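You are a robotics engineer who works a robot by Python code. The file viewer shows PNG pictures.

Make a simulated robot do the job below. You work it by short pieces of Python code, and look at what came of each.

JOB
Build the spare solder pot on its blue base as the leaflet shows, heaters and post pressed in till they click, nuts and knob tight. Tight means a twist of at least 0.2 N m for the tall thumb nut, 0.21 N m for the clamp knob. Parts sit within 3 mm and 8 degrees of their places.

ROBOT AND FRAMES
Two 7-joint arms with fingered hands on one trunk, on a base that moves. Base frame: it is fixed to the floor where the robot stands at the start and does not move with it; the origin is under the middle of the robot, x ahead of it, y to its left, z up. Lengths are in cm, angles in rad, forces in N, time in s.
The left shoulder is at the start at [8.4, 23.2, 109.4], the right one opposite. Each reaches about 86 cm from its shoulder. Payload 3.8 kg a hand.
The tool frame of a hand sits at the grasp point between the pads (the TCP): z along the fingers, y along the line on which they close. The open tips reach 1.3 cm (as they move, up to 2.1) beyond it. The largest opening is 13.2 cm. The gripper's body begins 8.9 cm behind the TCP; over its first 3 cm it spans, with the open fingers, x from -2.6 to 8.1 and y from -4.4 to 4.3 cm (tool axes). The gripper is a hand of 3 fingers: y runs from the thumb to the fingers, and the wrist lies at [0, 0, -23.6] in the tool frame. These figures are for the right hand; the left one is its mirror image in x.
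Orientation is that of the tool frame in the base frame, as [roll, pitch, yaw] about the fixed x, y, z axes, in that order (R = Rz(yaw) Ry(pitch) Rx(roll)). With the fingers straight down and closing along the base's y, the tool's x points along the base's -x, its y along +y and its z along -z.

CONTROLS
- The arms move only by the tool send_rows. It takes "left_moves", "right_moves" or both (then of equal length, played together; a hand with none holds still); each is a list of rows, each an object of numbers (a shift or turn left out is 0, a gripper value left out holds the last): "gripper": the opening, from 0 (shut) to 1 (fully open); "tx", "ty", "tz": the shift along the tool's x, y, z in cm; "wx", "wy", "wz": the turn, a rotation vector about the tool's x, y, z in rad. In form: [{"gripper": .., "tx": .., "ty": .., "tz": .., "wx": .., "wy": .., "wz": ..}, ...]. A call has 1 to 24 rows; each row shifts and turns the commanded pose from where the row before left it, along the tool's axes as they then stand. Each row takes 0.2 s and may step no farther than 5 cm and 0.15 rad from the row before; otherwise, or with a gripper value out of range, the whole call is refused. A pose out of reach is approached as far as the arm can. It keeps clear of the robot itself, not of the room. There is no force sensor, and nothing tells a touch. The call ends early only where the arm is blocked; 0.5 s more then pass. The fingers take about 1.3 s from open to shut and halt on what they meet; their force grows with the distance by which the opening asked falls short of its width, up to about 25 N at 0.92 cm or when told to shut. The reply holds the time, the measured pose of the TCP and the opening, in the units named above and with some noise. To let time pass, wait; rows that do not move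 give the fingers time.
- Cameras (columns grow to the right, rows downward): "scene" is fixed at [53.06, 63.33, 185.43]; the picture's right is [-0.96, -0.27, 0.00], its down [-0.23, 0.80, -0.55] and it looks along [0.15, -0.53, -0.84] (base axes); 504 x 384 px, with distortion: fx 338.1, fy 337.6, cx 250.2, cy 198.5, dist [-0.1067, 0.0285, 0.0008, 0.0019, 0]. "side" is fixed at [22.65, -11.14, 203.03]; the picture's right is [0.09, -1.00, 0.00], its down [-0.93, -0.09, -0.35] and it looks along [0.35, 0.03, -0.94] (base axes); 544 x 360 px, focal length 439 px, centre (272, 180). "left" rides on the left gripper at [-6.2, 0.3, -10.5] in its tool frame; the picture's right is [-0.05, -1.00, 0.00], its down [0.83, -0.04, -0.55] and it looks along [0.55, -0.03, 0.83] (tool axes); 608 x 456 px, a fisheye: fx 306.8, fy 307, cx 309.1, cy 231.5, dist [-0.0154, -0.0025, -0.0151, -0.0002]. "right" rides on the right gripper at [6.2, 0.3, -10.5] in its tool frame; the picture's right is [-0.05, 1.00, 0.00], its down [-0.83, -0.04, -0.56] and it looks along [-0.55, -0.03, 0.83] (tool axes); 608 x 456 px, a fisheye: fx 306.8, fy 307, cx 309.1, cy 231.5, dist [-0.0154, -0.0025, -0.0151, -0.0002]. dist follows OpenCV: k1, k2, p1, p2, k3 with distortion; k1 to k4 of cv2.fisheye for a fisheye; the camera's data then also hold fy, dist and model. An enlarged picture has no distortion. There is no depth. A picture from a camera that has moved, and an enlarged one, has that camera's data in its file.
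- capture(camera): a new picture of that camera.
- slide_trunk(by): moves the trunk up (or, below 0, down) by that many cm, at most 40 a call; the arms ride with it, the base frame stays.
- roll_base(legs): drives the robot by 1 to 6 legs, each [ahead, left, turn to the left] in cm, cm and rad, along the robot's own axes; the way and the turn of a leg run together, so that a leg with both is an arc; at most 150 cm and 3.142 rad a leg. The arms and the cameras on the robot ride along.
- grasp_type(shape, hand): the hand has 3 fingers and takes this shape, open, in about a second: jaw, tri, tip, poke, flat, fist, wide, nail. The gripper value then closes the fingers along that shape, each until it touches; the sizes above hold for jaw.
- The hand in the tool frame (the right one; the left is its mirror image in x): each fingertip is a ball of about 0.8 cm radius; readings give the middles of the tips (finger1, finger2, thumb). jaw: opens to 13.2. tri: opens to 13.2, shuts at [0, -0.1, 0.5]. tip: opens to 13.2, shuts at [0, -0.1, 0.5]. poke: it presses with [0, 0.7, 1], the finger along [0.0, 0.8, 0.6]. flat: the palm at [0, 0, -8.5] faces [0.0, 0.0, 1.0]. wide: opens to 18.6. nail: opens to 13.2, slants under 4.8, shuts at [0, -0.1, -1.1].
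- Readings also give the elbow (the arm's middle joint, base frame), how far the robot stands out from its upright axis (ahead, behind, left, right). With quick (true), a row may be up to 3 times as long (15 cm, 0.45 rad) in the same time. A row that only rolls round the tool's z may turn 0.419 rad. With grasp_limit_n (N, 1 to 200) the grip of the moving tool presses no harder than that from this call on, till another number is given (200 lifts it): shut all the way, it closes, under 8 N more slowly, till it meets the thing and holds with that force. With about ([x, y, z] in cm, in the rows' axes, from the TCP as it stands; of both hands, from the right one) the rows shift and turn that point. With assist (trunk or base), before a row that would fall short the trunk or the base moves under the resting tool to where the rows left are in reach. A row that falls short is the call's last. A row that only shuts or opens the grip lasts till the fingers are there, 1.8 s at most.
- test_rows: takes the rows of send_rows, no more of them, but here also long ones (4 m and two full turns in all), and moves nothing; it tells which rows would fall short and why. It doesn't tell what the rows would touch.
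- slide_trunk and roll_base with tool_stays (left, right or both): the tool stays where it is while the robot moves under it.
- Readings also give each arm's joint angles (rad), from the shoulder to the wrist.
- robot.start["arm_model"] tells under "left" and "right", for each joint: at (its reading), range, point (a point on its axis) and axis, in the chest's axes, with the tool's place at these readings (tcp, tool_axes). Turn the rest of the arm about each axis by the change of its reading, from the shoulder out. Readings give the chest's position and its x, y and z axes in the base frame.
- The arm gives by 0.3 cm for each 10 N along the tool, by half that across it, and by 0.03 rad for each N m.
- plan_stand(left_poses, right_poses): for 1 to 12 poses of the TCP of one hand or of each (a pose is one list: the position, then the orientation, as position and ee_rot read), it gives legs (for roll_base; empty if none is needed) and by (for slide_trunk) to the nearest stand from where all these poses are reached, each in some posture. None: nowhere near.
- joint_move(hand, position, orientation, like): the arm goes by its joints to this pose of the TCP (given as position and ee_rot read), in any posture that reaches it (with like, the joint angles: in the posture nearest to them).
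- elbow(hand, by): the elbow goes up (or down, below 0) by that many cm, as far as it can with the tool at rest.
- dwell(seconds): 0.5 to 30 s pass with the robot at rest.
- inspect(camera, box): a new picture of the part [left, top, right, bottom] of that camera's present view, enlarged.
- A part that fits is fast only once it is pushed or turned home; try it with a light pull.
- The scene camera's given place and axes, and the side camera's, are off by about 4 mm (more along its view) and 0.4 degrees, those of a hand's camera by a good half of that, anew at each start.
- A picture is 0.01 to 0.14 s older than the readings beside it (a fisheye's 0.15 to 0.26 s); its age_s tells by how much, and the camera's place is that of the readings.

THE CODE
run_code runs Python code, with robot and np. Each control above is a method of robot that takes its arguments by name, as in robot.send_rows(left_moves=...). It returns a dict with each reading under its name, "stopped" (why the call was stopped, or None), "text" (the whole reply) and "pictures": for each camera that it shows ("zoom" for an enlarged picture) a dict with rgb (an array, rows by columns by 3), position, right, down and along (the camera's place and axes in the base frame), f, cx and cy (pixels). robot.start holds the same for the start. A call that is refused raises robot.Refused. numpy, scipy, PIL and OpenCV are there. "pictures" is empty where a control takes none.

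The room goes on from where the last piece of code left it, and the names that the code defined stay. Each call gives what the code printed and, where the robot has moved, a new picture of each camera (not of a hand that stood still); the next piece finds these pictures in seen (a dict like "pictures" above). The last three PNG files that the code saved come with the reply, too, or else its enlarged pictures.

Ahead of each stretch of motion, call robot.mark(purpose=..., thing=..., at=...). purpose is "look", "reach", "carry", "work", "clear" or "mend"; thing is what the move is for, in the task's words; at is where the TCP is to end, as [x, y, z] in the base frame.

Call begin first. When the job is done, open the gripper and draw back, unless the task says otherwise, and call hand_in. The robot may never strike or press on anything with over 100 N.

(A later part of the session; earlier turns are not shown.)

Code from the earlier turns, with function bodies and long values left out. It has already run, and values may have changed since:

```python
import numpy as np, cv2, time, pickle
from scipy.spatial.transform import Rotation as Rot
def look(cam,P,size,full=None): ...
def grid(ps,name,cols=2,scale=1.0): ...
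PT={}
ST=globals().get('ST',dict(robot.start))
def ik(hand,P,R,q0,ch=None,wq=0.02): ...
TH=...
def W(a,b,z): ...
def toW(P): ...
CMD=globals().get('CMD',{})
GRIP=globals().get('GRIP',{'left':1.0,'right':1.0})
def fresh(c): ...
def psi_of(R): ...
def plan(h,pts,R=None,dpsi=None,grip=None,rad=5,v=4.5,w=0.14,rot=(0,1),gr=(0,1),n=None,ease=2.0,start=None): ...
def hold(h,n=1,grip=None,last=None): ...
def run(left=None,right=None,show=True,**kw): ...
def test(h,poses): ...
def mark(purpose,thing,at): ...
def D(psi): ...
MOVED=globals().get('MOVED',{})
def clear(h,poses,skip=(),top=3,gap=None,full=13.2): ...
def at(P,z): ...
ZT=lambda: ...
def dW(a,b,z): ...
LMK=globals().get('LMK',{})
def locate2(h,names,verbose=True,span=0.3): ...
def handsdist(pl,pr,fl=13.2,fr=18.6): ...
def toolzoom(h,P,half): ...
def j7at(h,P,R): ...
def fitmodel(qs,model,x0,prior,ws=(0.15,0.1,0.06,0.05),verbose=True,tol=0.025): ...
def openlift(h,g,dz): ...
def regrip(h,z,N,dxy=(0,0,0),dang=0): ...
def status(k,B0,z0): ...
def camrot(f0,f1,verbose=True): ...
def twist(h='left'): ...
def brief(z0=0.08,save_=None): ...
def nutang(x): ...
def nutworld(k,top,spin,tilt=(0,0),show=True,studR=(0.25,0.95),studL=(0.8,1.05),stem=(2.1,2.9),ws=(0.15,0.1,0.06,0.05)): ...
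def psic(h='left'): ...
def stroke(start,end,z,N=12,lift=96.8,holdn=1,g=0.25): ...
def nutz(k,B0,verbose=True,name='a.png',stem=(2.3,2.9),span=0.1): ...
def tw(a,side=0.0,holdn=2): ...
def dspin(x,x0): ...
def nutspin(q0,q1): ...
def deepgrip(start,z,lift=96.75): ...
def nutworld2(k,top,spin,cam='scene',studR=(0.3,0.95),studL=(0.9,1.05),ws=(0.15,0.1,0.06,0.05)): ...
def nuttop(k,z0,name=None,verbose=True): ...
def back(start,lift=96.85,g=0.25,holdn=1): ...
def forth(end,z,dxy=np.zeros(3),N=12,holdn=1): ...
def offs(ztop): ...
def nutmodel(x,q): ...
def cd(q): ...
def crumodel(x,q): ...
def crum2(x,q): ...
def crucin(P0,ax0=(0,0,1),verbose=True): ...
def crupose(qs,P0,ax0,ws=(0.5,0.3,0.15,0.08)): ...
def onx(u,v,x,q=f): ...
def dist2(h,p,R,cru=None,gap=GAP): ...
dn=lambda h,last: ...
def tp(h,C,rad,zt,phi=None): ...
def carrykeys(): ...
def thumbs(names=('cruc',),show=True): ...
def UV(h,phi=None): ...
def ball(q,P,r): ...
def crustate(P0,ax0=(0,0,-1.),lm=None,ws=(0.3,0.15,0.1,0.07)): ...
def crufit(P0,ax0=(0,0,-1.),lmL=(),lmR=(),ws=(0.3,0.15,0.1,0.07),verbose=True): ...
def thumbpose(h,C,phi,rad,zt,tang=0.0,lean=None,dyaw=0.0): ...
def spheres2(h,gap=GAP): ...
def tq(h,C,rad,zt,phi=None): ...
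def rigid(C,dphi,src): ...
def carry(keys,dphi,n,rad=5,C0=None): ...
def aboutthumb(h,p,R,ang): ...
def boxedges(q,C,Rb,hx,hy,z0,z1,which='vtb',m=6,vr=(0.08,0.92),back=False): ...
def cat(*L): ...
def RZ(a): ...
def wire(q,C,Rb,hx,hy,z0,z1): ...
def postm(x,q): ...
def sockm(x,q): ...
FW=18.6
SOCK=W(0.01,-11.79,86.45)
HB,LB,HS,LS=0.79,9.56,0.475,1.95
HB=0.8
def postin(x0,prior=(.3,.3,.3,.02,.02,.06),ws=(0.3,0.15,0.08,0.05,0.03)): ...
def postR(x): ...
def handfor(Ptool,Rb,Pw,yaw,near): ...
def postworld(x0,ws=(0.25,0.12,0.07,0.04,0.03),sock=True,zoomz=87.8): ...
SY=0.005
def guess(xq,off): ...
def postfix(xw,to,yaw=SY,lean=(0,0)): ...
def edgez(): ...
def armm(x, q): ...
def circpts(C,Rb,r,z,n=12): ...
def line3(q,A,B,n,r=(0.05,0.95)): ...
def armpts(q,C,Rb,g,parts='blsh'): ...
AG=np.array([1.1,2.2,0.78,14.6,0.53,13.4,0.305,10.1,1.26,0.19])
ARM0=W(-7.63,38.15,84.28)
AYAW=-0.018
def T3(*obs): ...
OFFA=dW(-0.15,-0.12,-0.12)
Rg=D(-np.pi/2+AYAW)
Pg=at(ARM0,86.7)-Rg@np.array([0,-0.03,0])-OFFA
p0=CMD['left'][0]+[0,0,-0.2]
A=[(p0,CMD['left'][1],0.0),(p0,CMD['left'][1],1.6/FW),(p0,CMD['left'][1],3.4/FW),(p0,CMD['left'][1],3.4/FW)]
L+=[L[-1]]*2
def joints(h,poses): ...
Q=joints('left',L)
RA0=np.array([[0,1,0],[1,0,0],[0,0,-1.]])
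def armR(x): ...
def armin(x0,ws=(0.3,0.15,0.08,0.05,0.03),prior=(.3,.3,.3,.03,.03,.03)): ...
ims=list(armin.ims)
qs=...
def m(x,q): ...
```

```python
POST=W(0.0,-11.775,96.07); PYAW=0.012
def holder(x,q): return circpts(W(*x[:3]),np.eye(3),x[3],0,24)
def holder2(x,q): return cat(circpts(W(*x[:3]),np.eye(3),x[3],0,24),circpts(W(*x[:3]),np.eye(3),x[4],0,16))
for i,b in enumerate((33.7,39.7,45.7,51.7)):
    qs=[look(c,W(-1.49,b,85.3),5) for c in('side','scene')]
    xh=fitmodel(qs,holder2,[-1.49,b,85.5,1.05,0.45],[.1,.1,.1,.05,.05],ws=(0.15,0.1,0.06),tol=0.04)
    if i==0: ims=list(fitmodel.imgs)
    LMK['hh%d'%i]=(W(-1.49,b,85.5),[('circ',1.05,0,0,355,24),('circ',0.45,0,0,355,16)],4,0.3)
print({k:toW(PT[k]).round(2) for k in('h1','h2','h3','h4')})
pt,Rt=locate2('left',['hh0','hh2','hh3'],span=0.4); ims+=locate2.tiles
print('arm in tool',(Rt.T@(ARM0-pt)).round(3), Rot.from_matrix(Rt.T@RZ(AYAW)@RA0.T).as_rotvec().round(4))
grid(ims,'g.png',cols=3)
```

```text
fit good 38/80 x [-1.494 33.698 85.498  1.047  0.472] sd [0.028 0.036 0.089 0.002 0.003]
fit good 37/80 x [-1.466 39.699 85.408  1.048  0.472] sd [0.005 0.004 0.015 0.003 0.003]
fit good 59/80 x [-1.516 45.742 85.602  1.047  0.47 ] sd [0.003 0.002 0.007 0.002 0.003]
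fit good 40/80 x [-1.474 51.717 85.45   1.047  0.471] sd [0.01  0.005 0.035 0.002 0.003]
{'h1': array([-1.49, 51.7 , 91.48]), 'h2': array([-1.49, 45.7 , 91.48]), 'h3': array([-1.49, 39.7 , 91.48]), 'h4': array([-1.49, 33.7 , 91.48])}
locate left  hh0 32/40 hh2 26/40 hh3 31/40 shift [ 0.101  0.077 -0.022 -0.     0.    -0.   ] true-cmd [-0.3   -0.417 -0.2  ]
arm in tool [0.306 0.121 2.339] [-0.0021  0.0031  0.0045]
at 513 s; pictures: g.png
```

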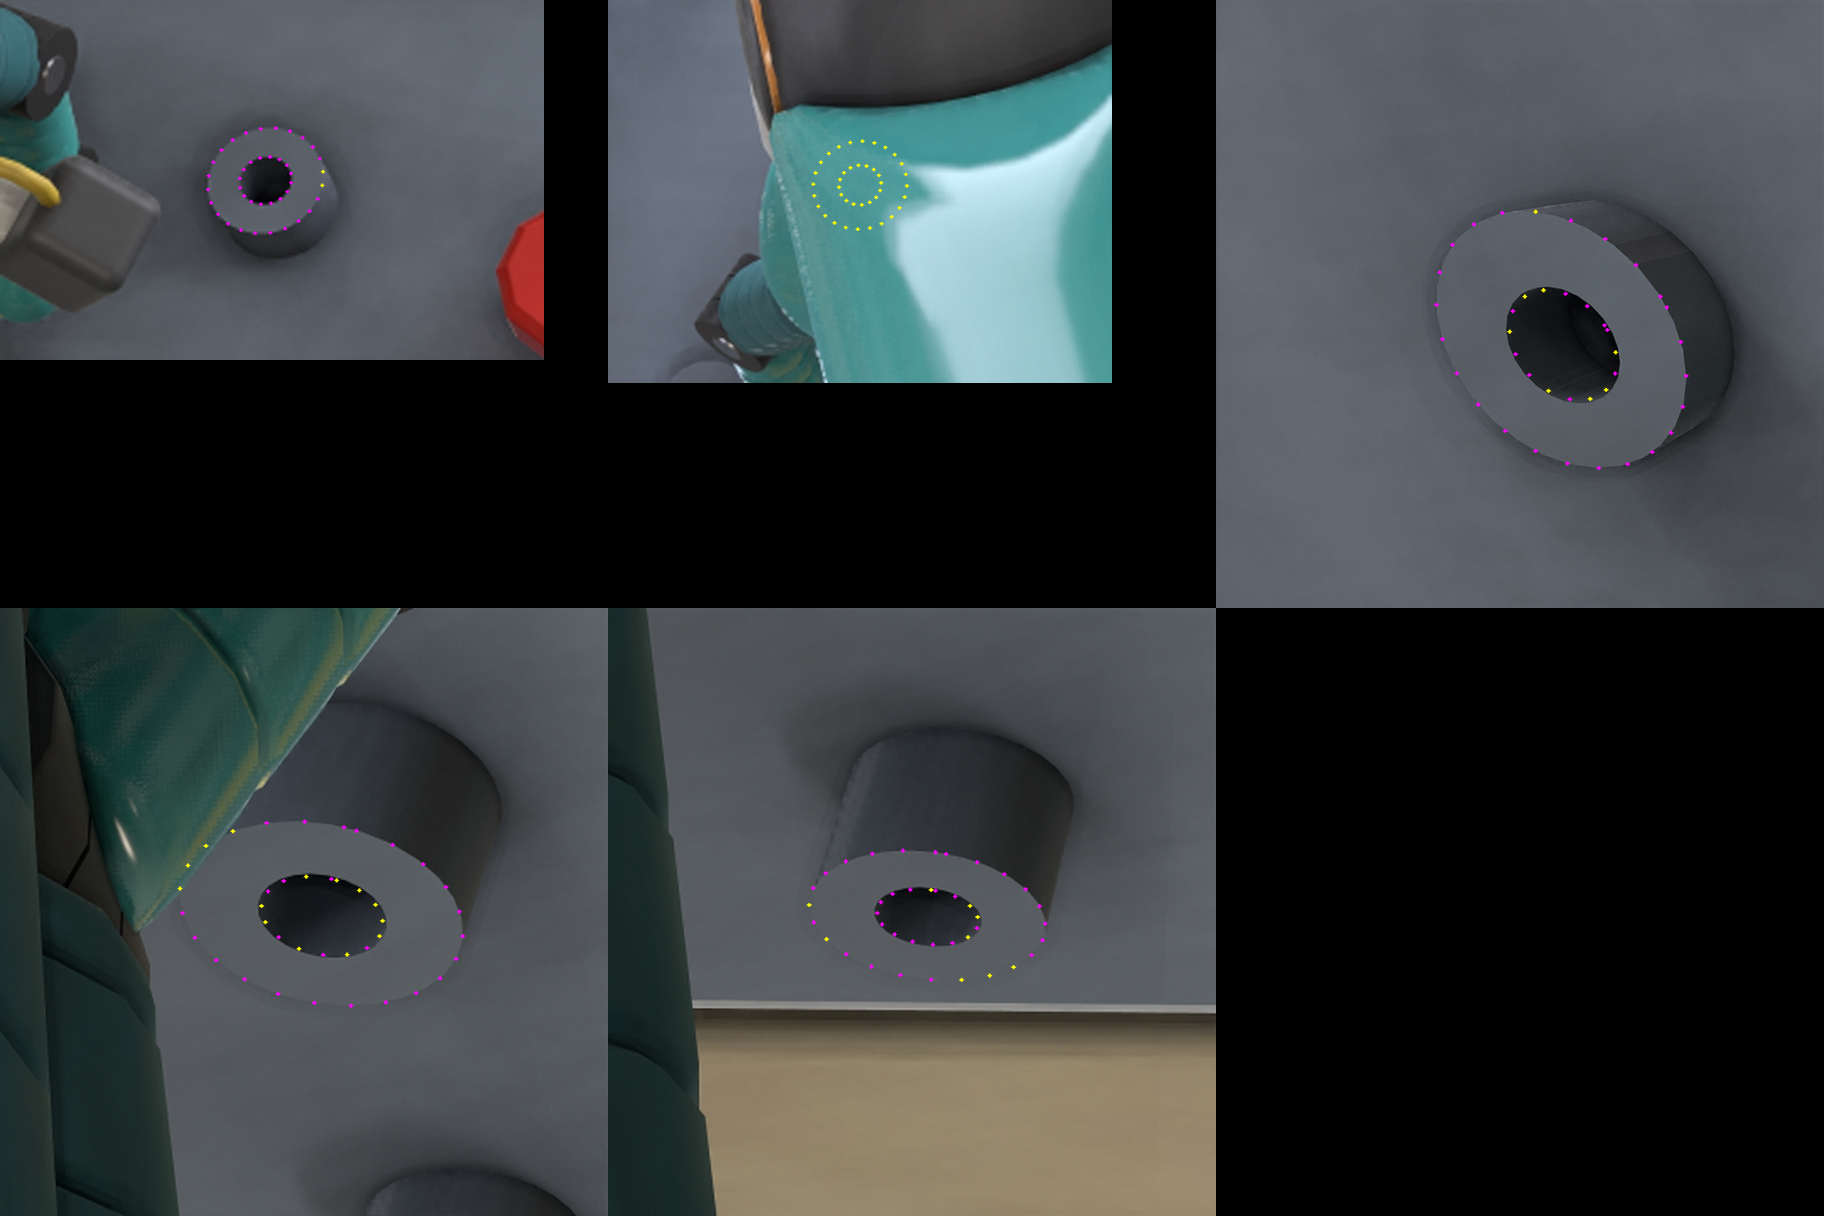

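```python
for i in range(4): LMK['hh%d'%i]=(LMK['hh%d'%i][0],[('circ',1.047,0,0,355,24),('circ',0.47,0,0,355,16)],4,0.3)
XA0=np.array([0.306,0.121,2.339,-0.002,0.003,0.0045])
# block half width, near bottom y, far top y, block height, bar half width, bar top, bar end, slot y, hole y, square hole's near edge
BG=np.array([1.1,-1.1,1.1,2.2,1.09,0.76,14.6,10.1,13.4,-0.53])
def armmodel(x,q,g):
    Rb=armR(x); C=x[:3]; hw,yn,yf,hb,bw,t,ye,ys,yh,sq=g; P=lambda *v:C+Rb@np.array(v)
    if q['k']==1: return cat(*[line3(q,P(s*bw,4.5,t),P(s*bw,ye,t),14) for s in(1,-1)],line3(q,P(-bw,ye,t),P(bw,ye,t),8),boxedges(q,P(0,ys,0),Rb,0.19,1.26,0,t,'T'),circpts(P(0,yh,0),Rb,0.305,t))
    L=[line3(q,P(s*hw,-0.9,hb-.06),P(s*hw,0.9,hb-.06),8) for s in(1,-1)]+[line3(q,P(s*hw,-1.04,0.1),P(s*hw,-1.04,hb-.15),8) for s in(1,-1)]
    L+=[line3(q,P(-.9,yn,0.03),P(.9,yn,0.03),10),line3(q,P(-.9,yf,hb-.02),P(.9,yf,hb-.02),10),line3(q,P(-.45,sq,hb-.05),P(.45,sq,hb-.05),5)]+[line3(q,P(s*bw,2.3,t),P(s*bw,4,t),5) for s in(1,-1)]
    return cat(*L)
def armviews(x0):
    fresh('left'); Rb=armR(x0)
    return [dict(toolzoom('left',x0[:3]+Rb@[0,0.5,1.5],60),fixvis={},k=0),dict(toolzoom('left',x0[:3]+Rb@[0,9,0.8],55),fixvis={},k=1)]
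qs=armviews(XA0)
xx=fitmodel(qs,lambda x,q:armmodel(x[:6],q,x[6:]),np.r_[XA0,BG],[.02,.02,.02,.002,.002,.003,.05,.1,.1,.03,.05,.03,.1,.1,.1,.1],ws=(0.15,0.1,0.06,0.04,0.03))
BG=xx[6:]
grid(fitmodel.imgs,'g.png')
def armin(x0,ws=(0.3,0.15,0.08,0.05,0.03),prior=(.3,.3,.3,.03,.03,.03)):
    x0=np.array(x0,float); x=fitmodel(armviews(x0),lambda x,q:armmodel(x,q,BG),x0,prior,ws=ws); armin.ims=list(fitmodel.imgs); return x
xa=armin(XA0)
```

```text
fit good 135/135 x [ 0.268  0.114  2.352 -0.002  0.004  0.004  1.112 -1.152  1.258  2.158  1.098  0.777 14.648 10.141 13.442 -0.455] sd [0.015 0.002 0.018 0.001 0.001 0.    0.003 0.015 0.017 0.026 0.003 0.025 0.039 0.03  0.036 0.015]
fit good 135/135 x [ 0.266  0.115  2.35  -0.003  0.004  0.004] sd [0.005 0.003 0.009 0.002 0.    0.   ]
at 513 s; pictures: g.png
```

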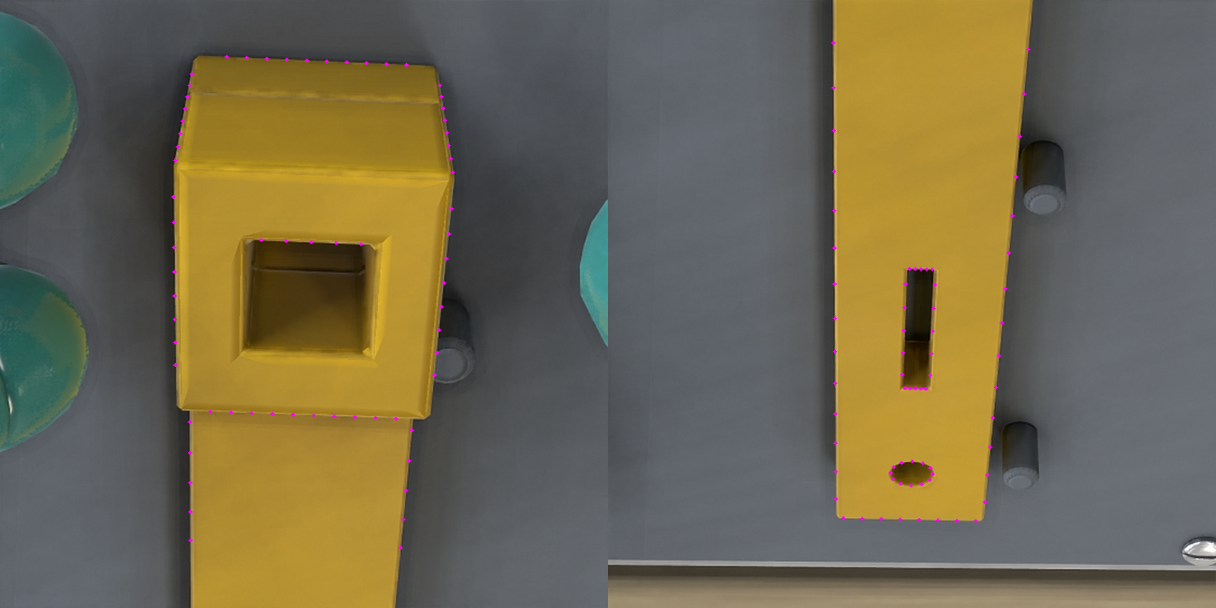

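```python
p,R=CMD['left']; p1=p+R@np.array([0.30,0.14,0.58])
a=plan('left',[p1],grip=3.0/FW,n=3)
mark('reach','arm',p1)
run(left=a+[a[-1]]+hold('left',3,grip=0,last=a[-1]),grasp_limit_n=200)
print(ST['left_fingertips'])
xa=armin([0,0,1.75,0,0.004,0.004],ws=(0.2,0.1,0.06,0.04,0.03))
grid(armin.ims,'g.png')
```

```text
left W[-7.77 38.26 86.16] psi -1.583 tilt [-0.0033 -0.0022] gap 1.87 | meas-cmd W[-0.47 -0.3  -0.08] rot [-0.0022  0.0033  0.0055] | q [ 1.5   2.01 -1.13  2.38 -1.38  1.28 -2.38] t 515.0
[[-1.14, 1.61, 0.45], [1.19, 1.56, 0.47], [-0.07, -1.73, 0.31]]
fit good 125/135 x [ 0.028 -0.089  1.712  0.03   0.001  0.008] sd [0.006 0.003 0.009 0.002 0.    0.   ]
at 515 s; pictures: scene, left, side, g.png
```

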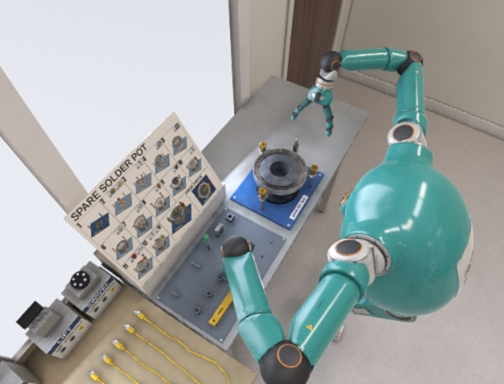

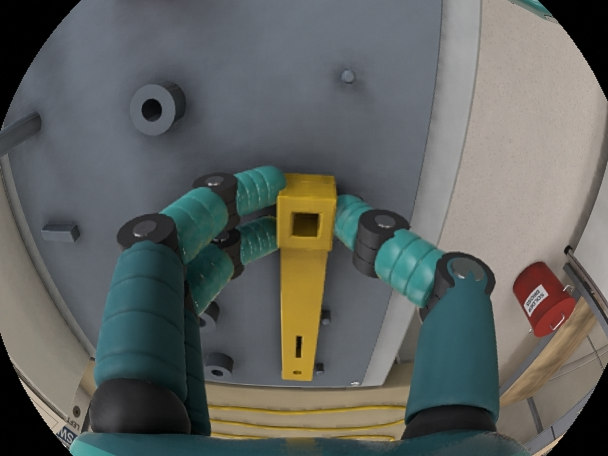

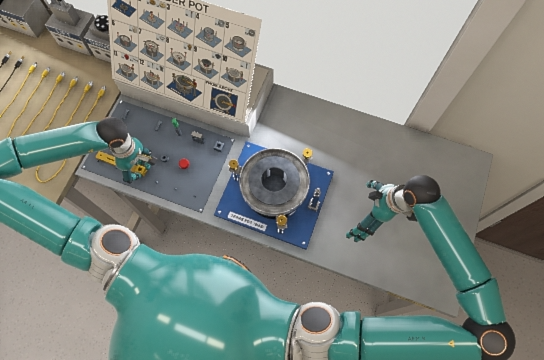

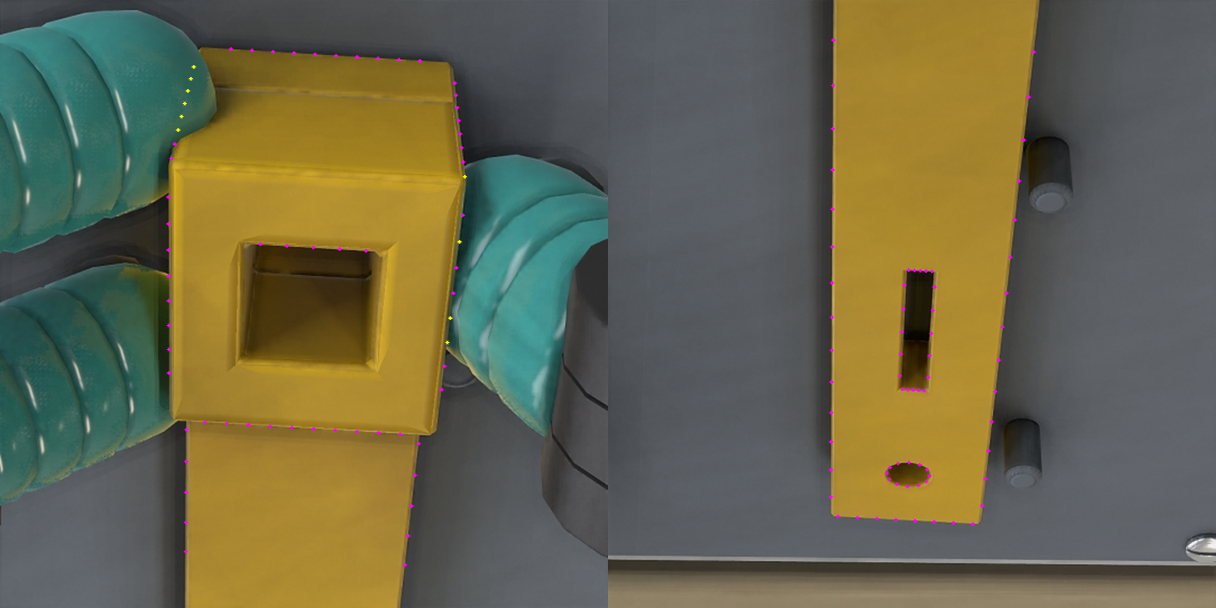

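```python
mark('carry','arm',W(0,-11.8,97.8))
a=plan('left',[CMD['left'][0]+dW(0.05,0,2.2)],n=4)
run(left=a+[a[-1]])
print(ST['left_fingertips'])
xa=armin(xa,ws=(0.5,0.3,0.15,0.08,0.05,0.03),prior=(.2,.2,.2,.03,.08,.03))
grid(armin.ims,'g.png')
```

```text
left W[-7.58 38.16 88.34] psi -1.583 tilt [-0.0033 -0.0022] gap 1.87 | meas-cmd W[-0.32 -0.41 -0.1 ] rot [-0.0022  0.0033  0.0055] | q [ 1.53  2.03 -1.09  2.37 -1.31  1.33 -2.4 ] t 516.1
[[-1.14, 1.61, 0.45], [1.19, 1.56, 0.47], [-0.07, -1.73, 0.31]]
fit good 125/135 x [-0.032 -0.094  1.708  0.033 -0.044  0.009] sd [0.006 0.003 0.009 0.002 0.    0.   ]
at 516 s; pictures: scene, left, side, g.png
```

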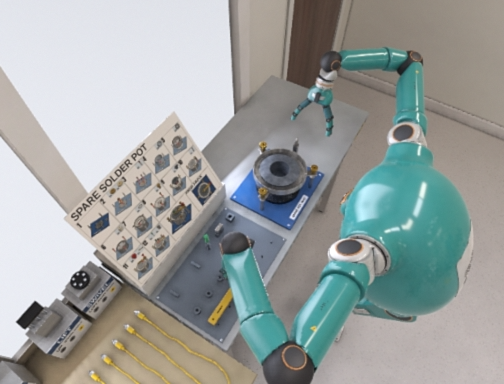

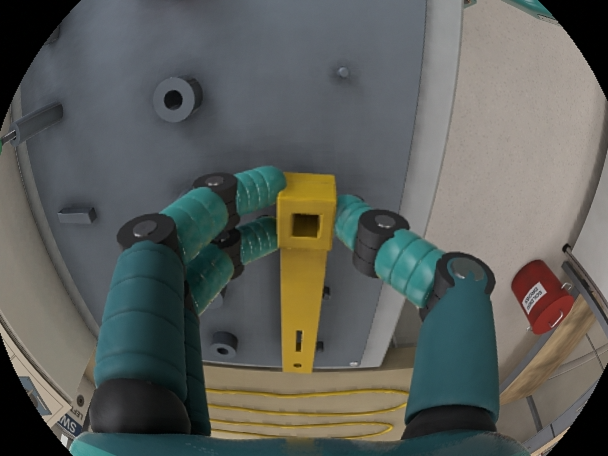

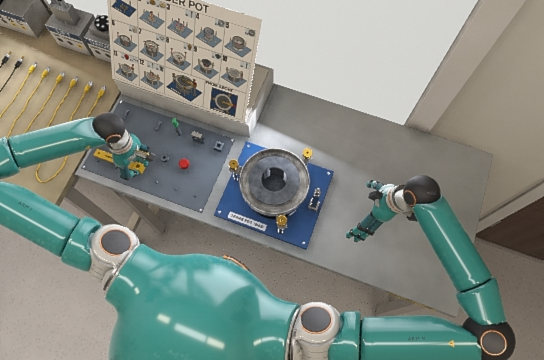

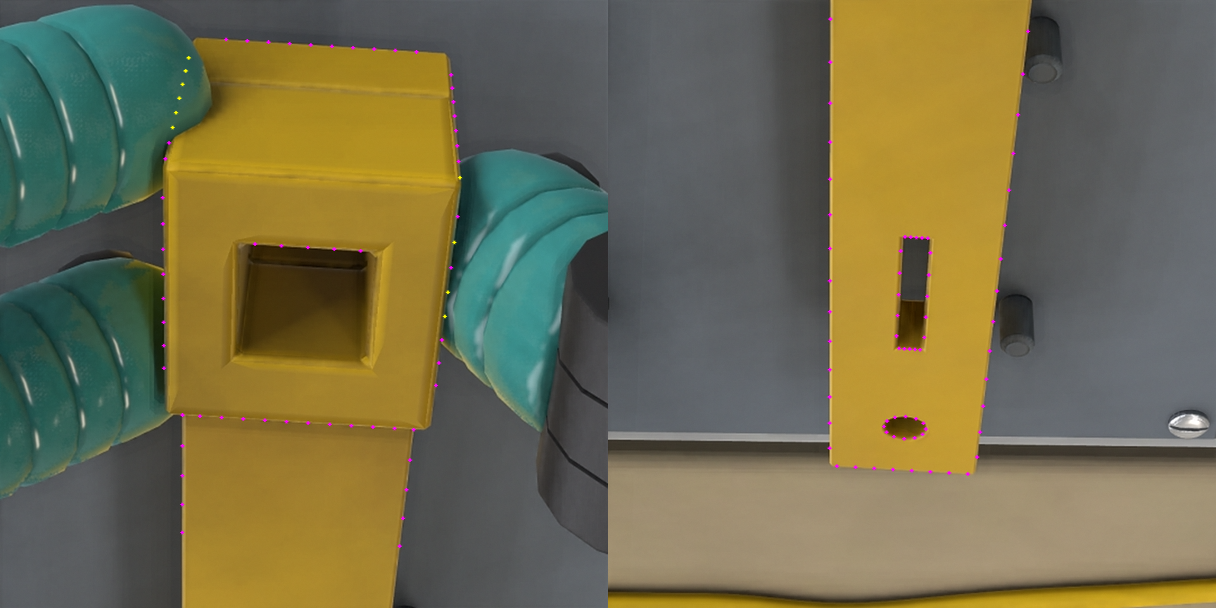

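```python
OFFS=dW(-0.12,-0.35,-0.1)
R=RZ(PYAW)@armR(xa).T; p=at(POST,100.1)-R@xa[:3]-OFFS
p0=CMD['left'][0]
L=plan('left',[at(p0+dW(0,-1,0),95),W(-4,17,104.5),at(p,104.5),p],R=R,rad=[4,8,2.2],v=4.0,rot=(0.05,0.6),ease=3); L+=[L[-1]]*2
print(len(L)); 
for P_,R_,g in L: print(tuple(toW(P_+R_@xa[:3]).round(1).tolist()),end=' ')
print(); print(clear('left',L,skip=('armsq','post'),gap=2),handsdist(L,hold('right',len(L)),FW,FW)); Q=joints('left',L); r=test('left',L)
```

```text
20
(-7.3, 38.4, 87.4) (-7.3, 38.1, 89.3) (-7.2, 37.0, 92.4) (-6.8, 34.1, 94.9) (-6.2, 30.5, 96.5) (-5.7, 27.0, 98.2) (-5.1, 23.5, 99.8) (-4.5, 19.8, 101.2) (-3.9, 16.1, 102.1) (-3.3, 12.2, 102.7) (-2.8, 8.3, 102.8) (-2.2, 4.4, 102.8) (-1.6, 0.5, 102.8) (-1.1, -3.4, 102.8) (-0.5, -7.3, 102.8) (-0.0, -10.5, 102.5) (0.1, -11.4, 100.9) (0.1, -11.4, 100.2) (0.1, -11.4, 100.2) (0.1, -11.4, 100.2) 
[('peg1', (2.91, 0)), ('h3', (3.41, 0)), ('h4', (4.46, 0))] 3.9
left min [ 1.54  0.33 -1.16  1.32 -1.35  1.35 -2.42] max [ 2.38  2.04 -0.86  2.35 -1.1   1.91 -1.47] end [ 2.35  0.33 -1.16  1.33 -1.35  1.82 -1.56]
left 20 rows: every row is in reach
left fingertips at the last pose, as now bent (base frame): [[61.6, -20.6, 101.5], [62.2, -18.3, 101.6], [58.7, -18.7, 101.6]]
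at 516 s; pictures: scene, side
```

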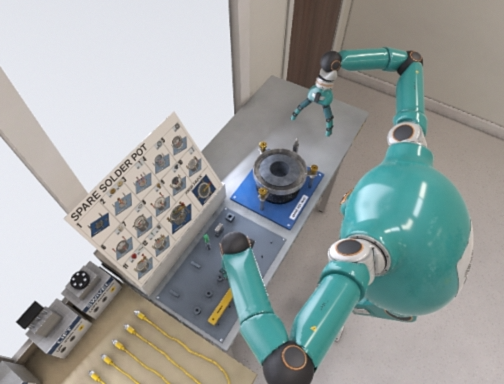

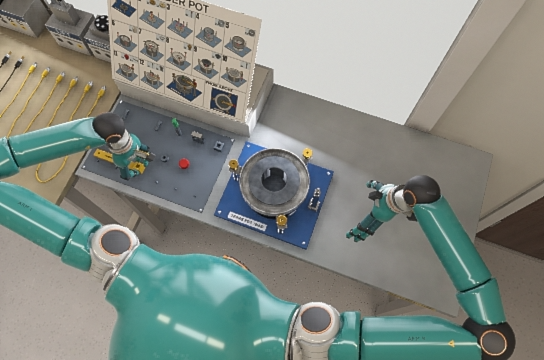

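```python
mark('carry','arm',p)
run(left=L)
print(ST['left_fingertips'])
xa=armin(xa,ws=(0.8,0.5,0.3,0.15,0.08,0.05,0.03),prior=(.2,.2,.2,.03,.1,.03))
for c in('side','scene','right'): fresh(c)
grid(armin.ims+[look('right',at(POST,99.5),8),look('left',at(POST,96),8),look('side',W(0,-5,100),14),look('scene',W(0,-5,100),14)],'g.png',cols=3)
```

```text
left W[ -0.   -11.87 101.89] psi -1.546 tilt [0.0384 0.0316] gap 1.87 | meas-cmd W[-0.16 -0.4  -0.02] rot [-0.0028  0.0045  0.0041] | q [ 2.42  0.34 -1.26  1.32 -1.25  1.73 -1.58] t 520.2
[[-1.14, 1.61, 0.45], [1.19, 1.56, 0.47], [-0.07, -1.73, 0.31]]
fit good 126/135 x [-0.063 -0.084  1.697  0.03  -0.063  0.009] sd [0.006 0.003 0.009 0.002 0.    0.   ]
at 520 s; pictures: scene, left, side, g.png
```

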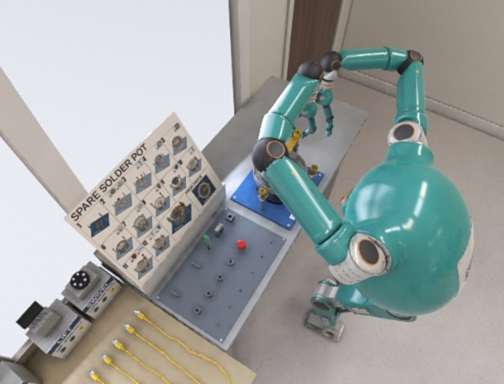

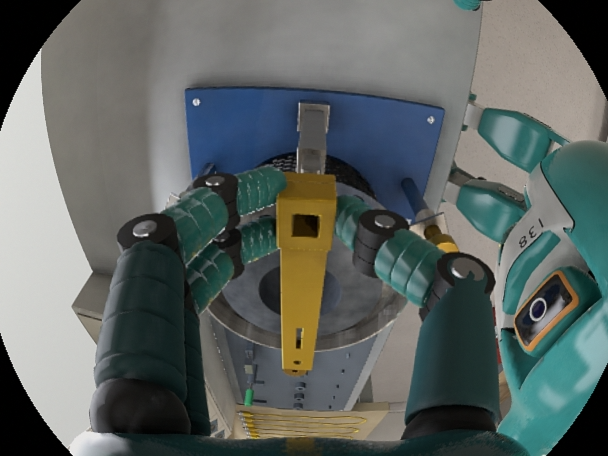

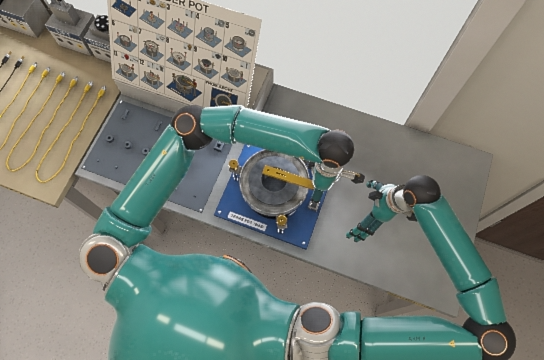

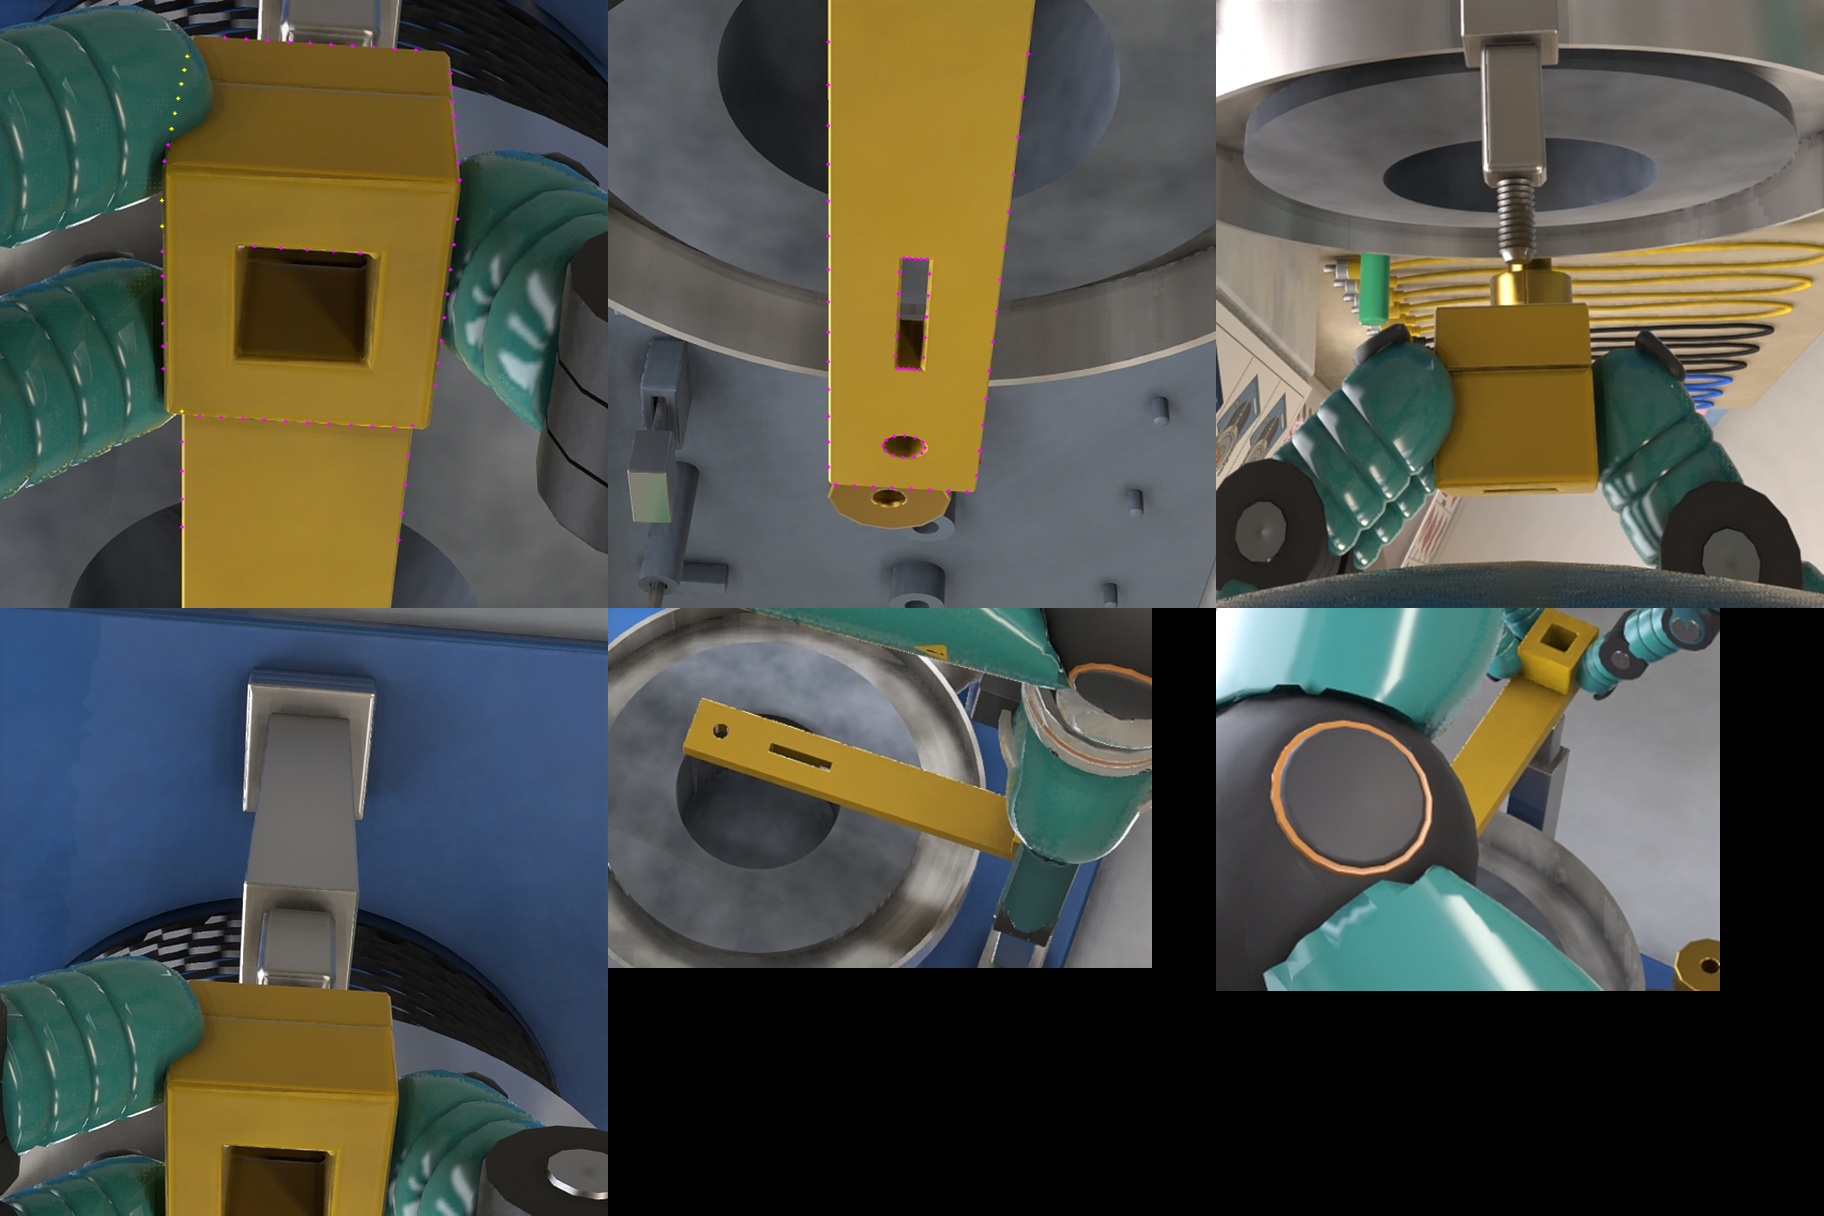

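```python
def RW(v): return Rot.from_rotvec(dW(*v)).as_matrix()
def armworld(x0,ws=(0.25,0.12,0.07,0.04,0.03)):
    for c in('left','right','side','scene'): fresh(c)
    C0=POST+dW(*x0[:3])
    qs=[dict(look('left',C0+dW(0,0,0.3),4.5),k=0),dict(look('left',C0+dW(0,9,0.8),8),k=1),dict(look('left',at(POST,90),7),k=2),dict(look('right',(C0+POST)/2+[0,0,0.7],8),k=3),dict(look('side',C0+dW(0,8,0),11),k=4),dict(look('scene',C0+dW(0,1,0),8),k=5)]
    for q in qs: q['fixvis']={}
    def m(x,q):
        d={'left':dW(*x[6:9]),'right':dW(*x[9:12])}.get(q['cam'],0); C=POST+dW(*x[:3])-d; Rb=RW(x[3:6])@RZ(PYAW); P=lambda *v:C+Rb@np.array(v); k=q['k']
        if k in(0,1): return armmodel(np.r_[C,Rot.from_matrix(Rb@RA0.T).as_rotvec()],q,BG)
        if k==2: return cat(boxedges(q,POST-d,RZ(PYAW),HB-.008,HB-.008,-LB,0,'vb'+('t' if x0[2]>2.0 else ''),10),boxedges(q,at(SOCK,0)-d,RZ(SY),1.28,1.28,84.88,SOCK[2]-0.02,'vtb',3))
        if k==3:
            L=[boxedges(q,POST-d,RZ(PYAW),HB-.008,HB-.008,-1.2,0,'v'+('t' if x0[2]>0.3 else ''),5),line3(q,P(-1,-1.12,0.01),P(1,-1.12,0.01),10),line3(q,P(-1,-1.13,0.8),P(1,-1.13,0.8),6)]+[line3(q,P(s*1.11,-1.08,0.05),P(s*1.11,-1.08,2.1),10) for s in(1,-1)]
            if x0[2]>1.2: L.append(boxedges(q,POST-d,RZ(PYAW),.46,.46,0,min(2.0,x0[2]-.3),'v',5,(0.25,0.85)))
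            return cat(*L)
        return armpts(q,C,Rb,AG*[1,1.03,1,1,1,1,1,1,1,1],'lsh' if k==4 else 'bl')
    x=fitmodel(qs,m,x0,[.3,.3,.3,.03,.03,.03]+[.15]*6,ws=ws,verbose=False,tol=0.035); armworld.ims=list(fitmodel.imgs)
    print('hole',x[:3].round(3),'rot',x[3:6].round(4),'cams',x[6:].round(2),'good %.2f'%fitmodel.good); return x
xw=armworld(np.r_[0,0,4.05,-0.02,0,0,[0]*6])
grid(armworld.ims,'g.png',cols=3)
```

```text
hole [ 0.104 -0.046  4.043] rot [-0.021   0.0003  0.003 ] cams [-0.04 -0.08  0.03  0.07  0.05 -0.05] good 0.88
at 520 s; pictures: g.png
```

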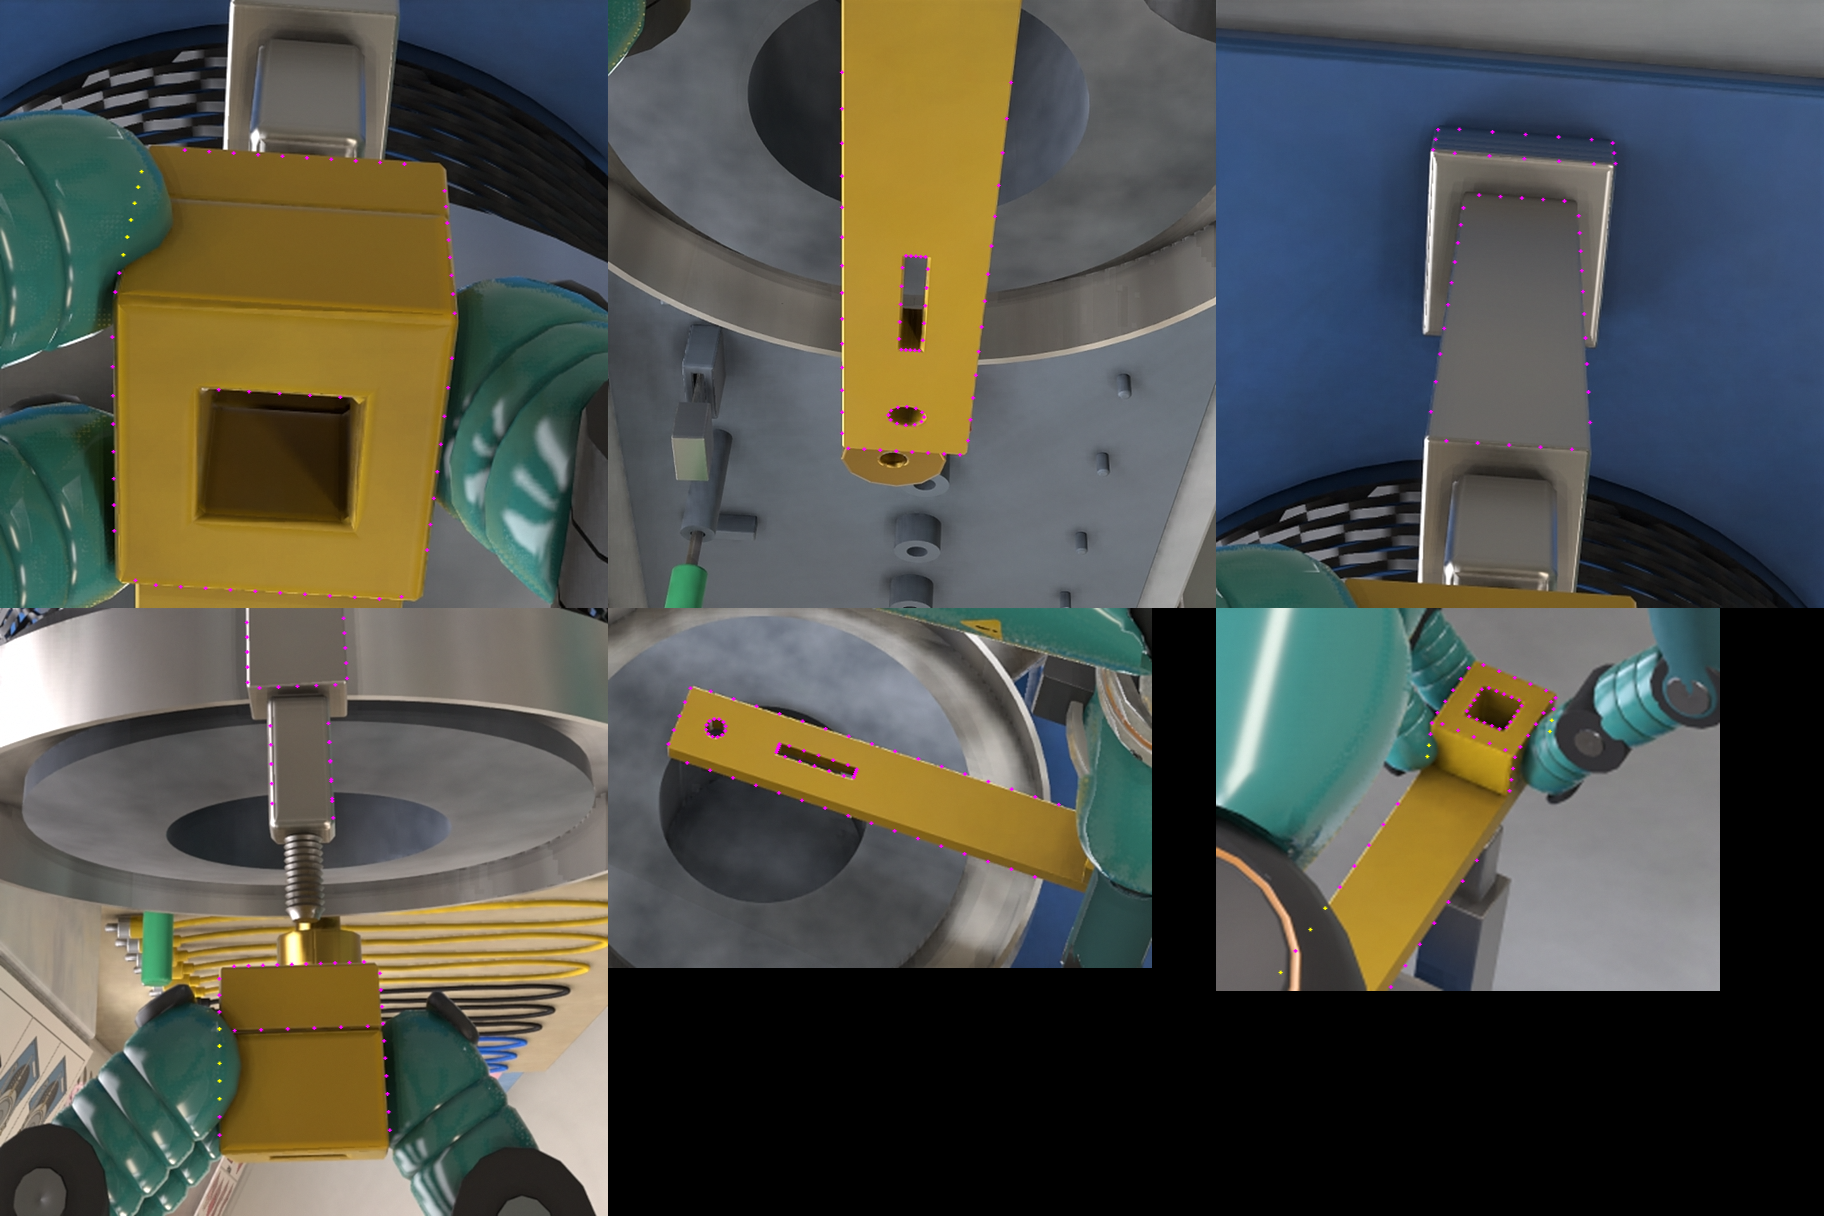

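```python
def armfix(xw,to,rot=(0.003,0,0)):
    dR=RW(rot)@RW(xw[3:6]).T; p,R=CMD['left']; c=p+R@xa[:3]
    return c+dW(*(np.array(to)-xw[:3]))+dR@(p-c),dR@R
p,R=armfix(xw,(0,0,3.55))
a=plan('left',[p,p-[0,0,1.1]],R=R,n=5,rad=0.2,rot=(0,0.4))
mark('carry','arm',a[-1][0])
run(left=a+[a[-1]]*2)
xa=armin(xa,ws=(0.15,0.08,0.05,0.03))
xw=armworld(np.r_[0,0,2.45,0,0,0,[0]*6])
grid(armworld.ims,'g.png',cols=3)
```

```text
left W[ -0.02 -11.82 100.37] psi -1.549 tilt [0.0503 0.0502] gap 1.87 | meas-cmd W[-0.07 -0.36  0.05] rot [-0.0072 -0.0008  0.0058] | q [ 2.4   0.33 -1.29  1.34 -1.27  1.72 -1.57] t 521.7
fit good 129/135 x [-0.049 -0.09   1.703  0.027 -0.055  0.005] sd [0.006 0.003 0.009 0.002 0.    0.   ]
hole [-0.017  0.05   2.448] rot [ 0.0077 -0.0087  0.0069] cams [ 0.03  0.03 -0.01  0.06  0.02 -0.04] good 0.89
at 522 s; pictures: scene, left, side, g.png
```

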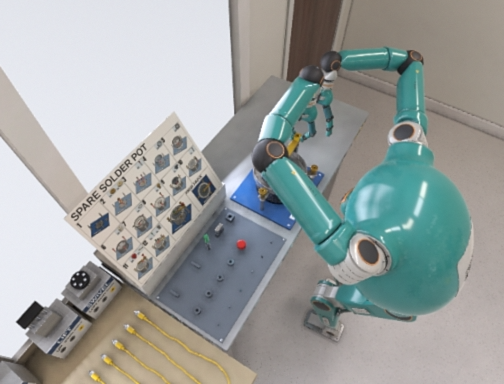

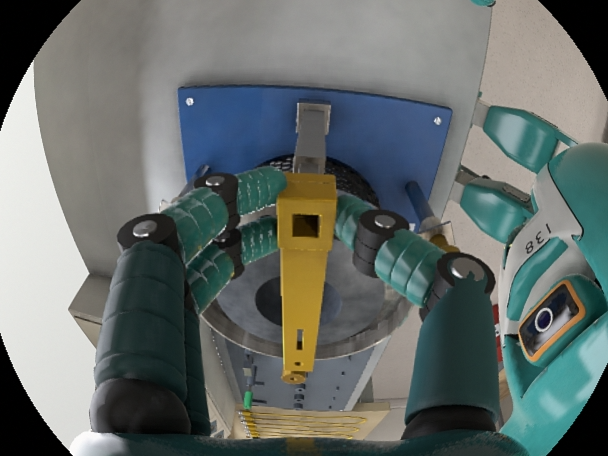

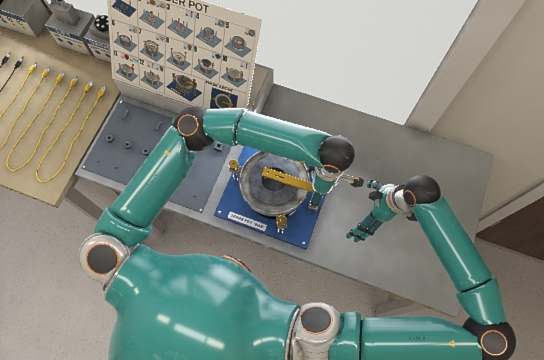

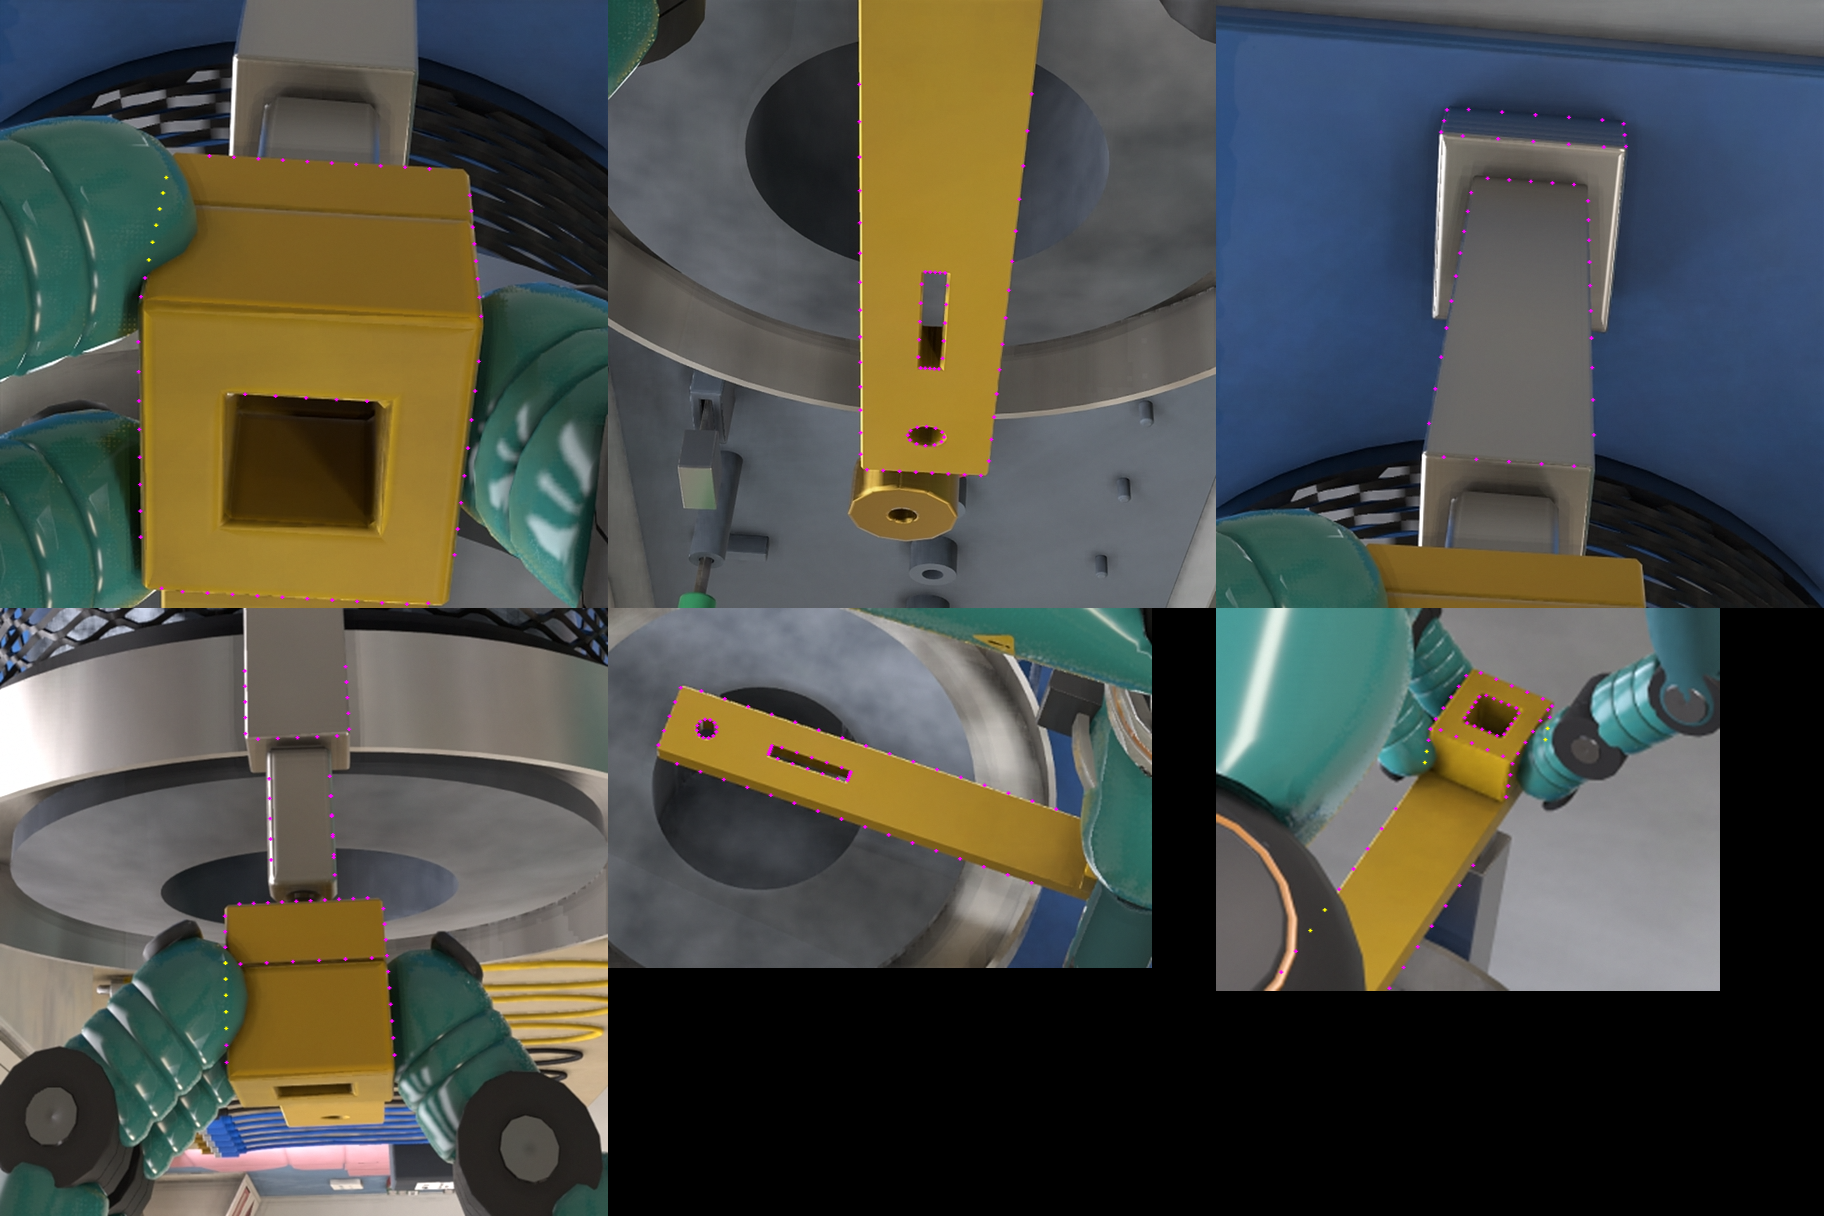

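```python
p,R=armfix(xw,(0,0.015,2.35),rot=(0.004,-0.003,0.003))
a=plan('left',[p,p-[0,0,0.8]],R=R,n=4,rad=0.05,rot=(0,0.3))
mark('carry','arm',at(a[-1][0],97.8))
run(left=a+[a[-1]])
xa=armin(xa,ws=(0.15,0.08,0.05,0.03))
xw=armworld(np.r_[0,0,1.55,0,0,0,[0]*6])
grid([armworld.ims[0],armworld.ims[3]],'g.png')
```

```text
left W[ -0.05 -11.82  99.6 ] psi -1.554 tilt [0.0457 0.0512] gap 1.87 | meas-cmd W[-0.13 -0.33  0.18] rot [-0.004  -0.0024  0.004 ] | q [ 2.39  0.33 -1.29  1.34 -1.28  1.71 -1.57] t 522.8
fit good 126/135 x [-0.057 -0.097  1.692  0.029 -0.058  0.006] sd [0.006 0.003 0.009 0.002 0.    0.   ]
hole [ 0.026 -0.022  1.604] rot [ 0.0053 -0.001   0.0007] cams [ 0.1   0.   -0.    0.06 -0.04 -0.04] good 0.88
at 523 s; pictures: scene, left, side, g.png
```

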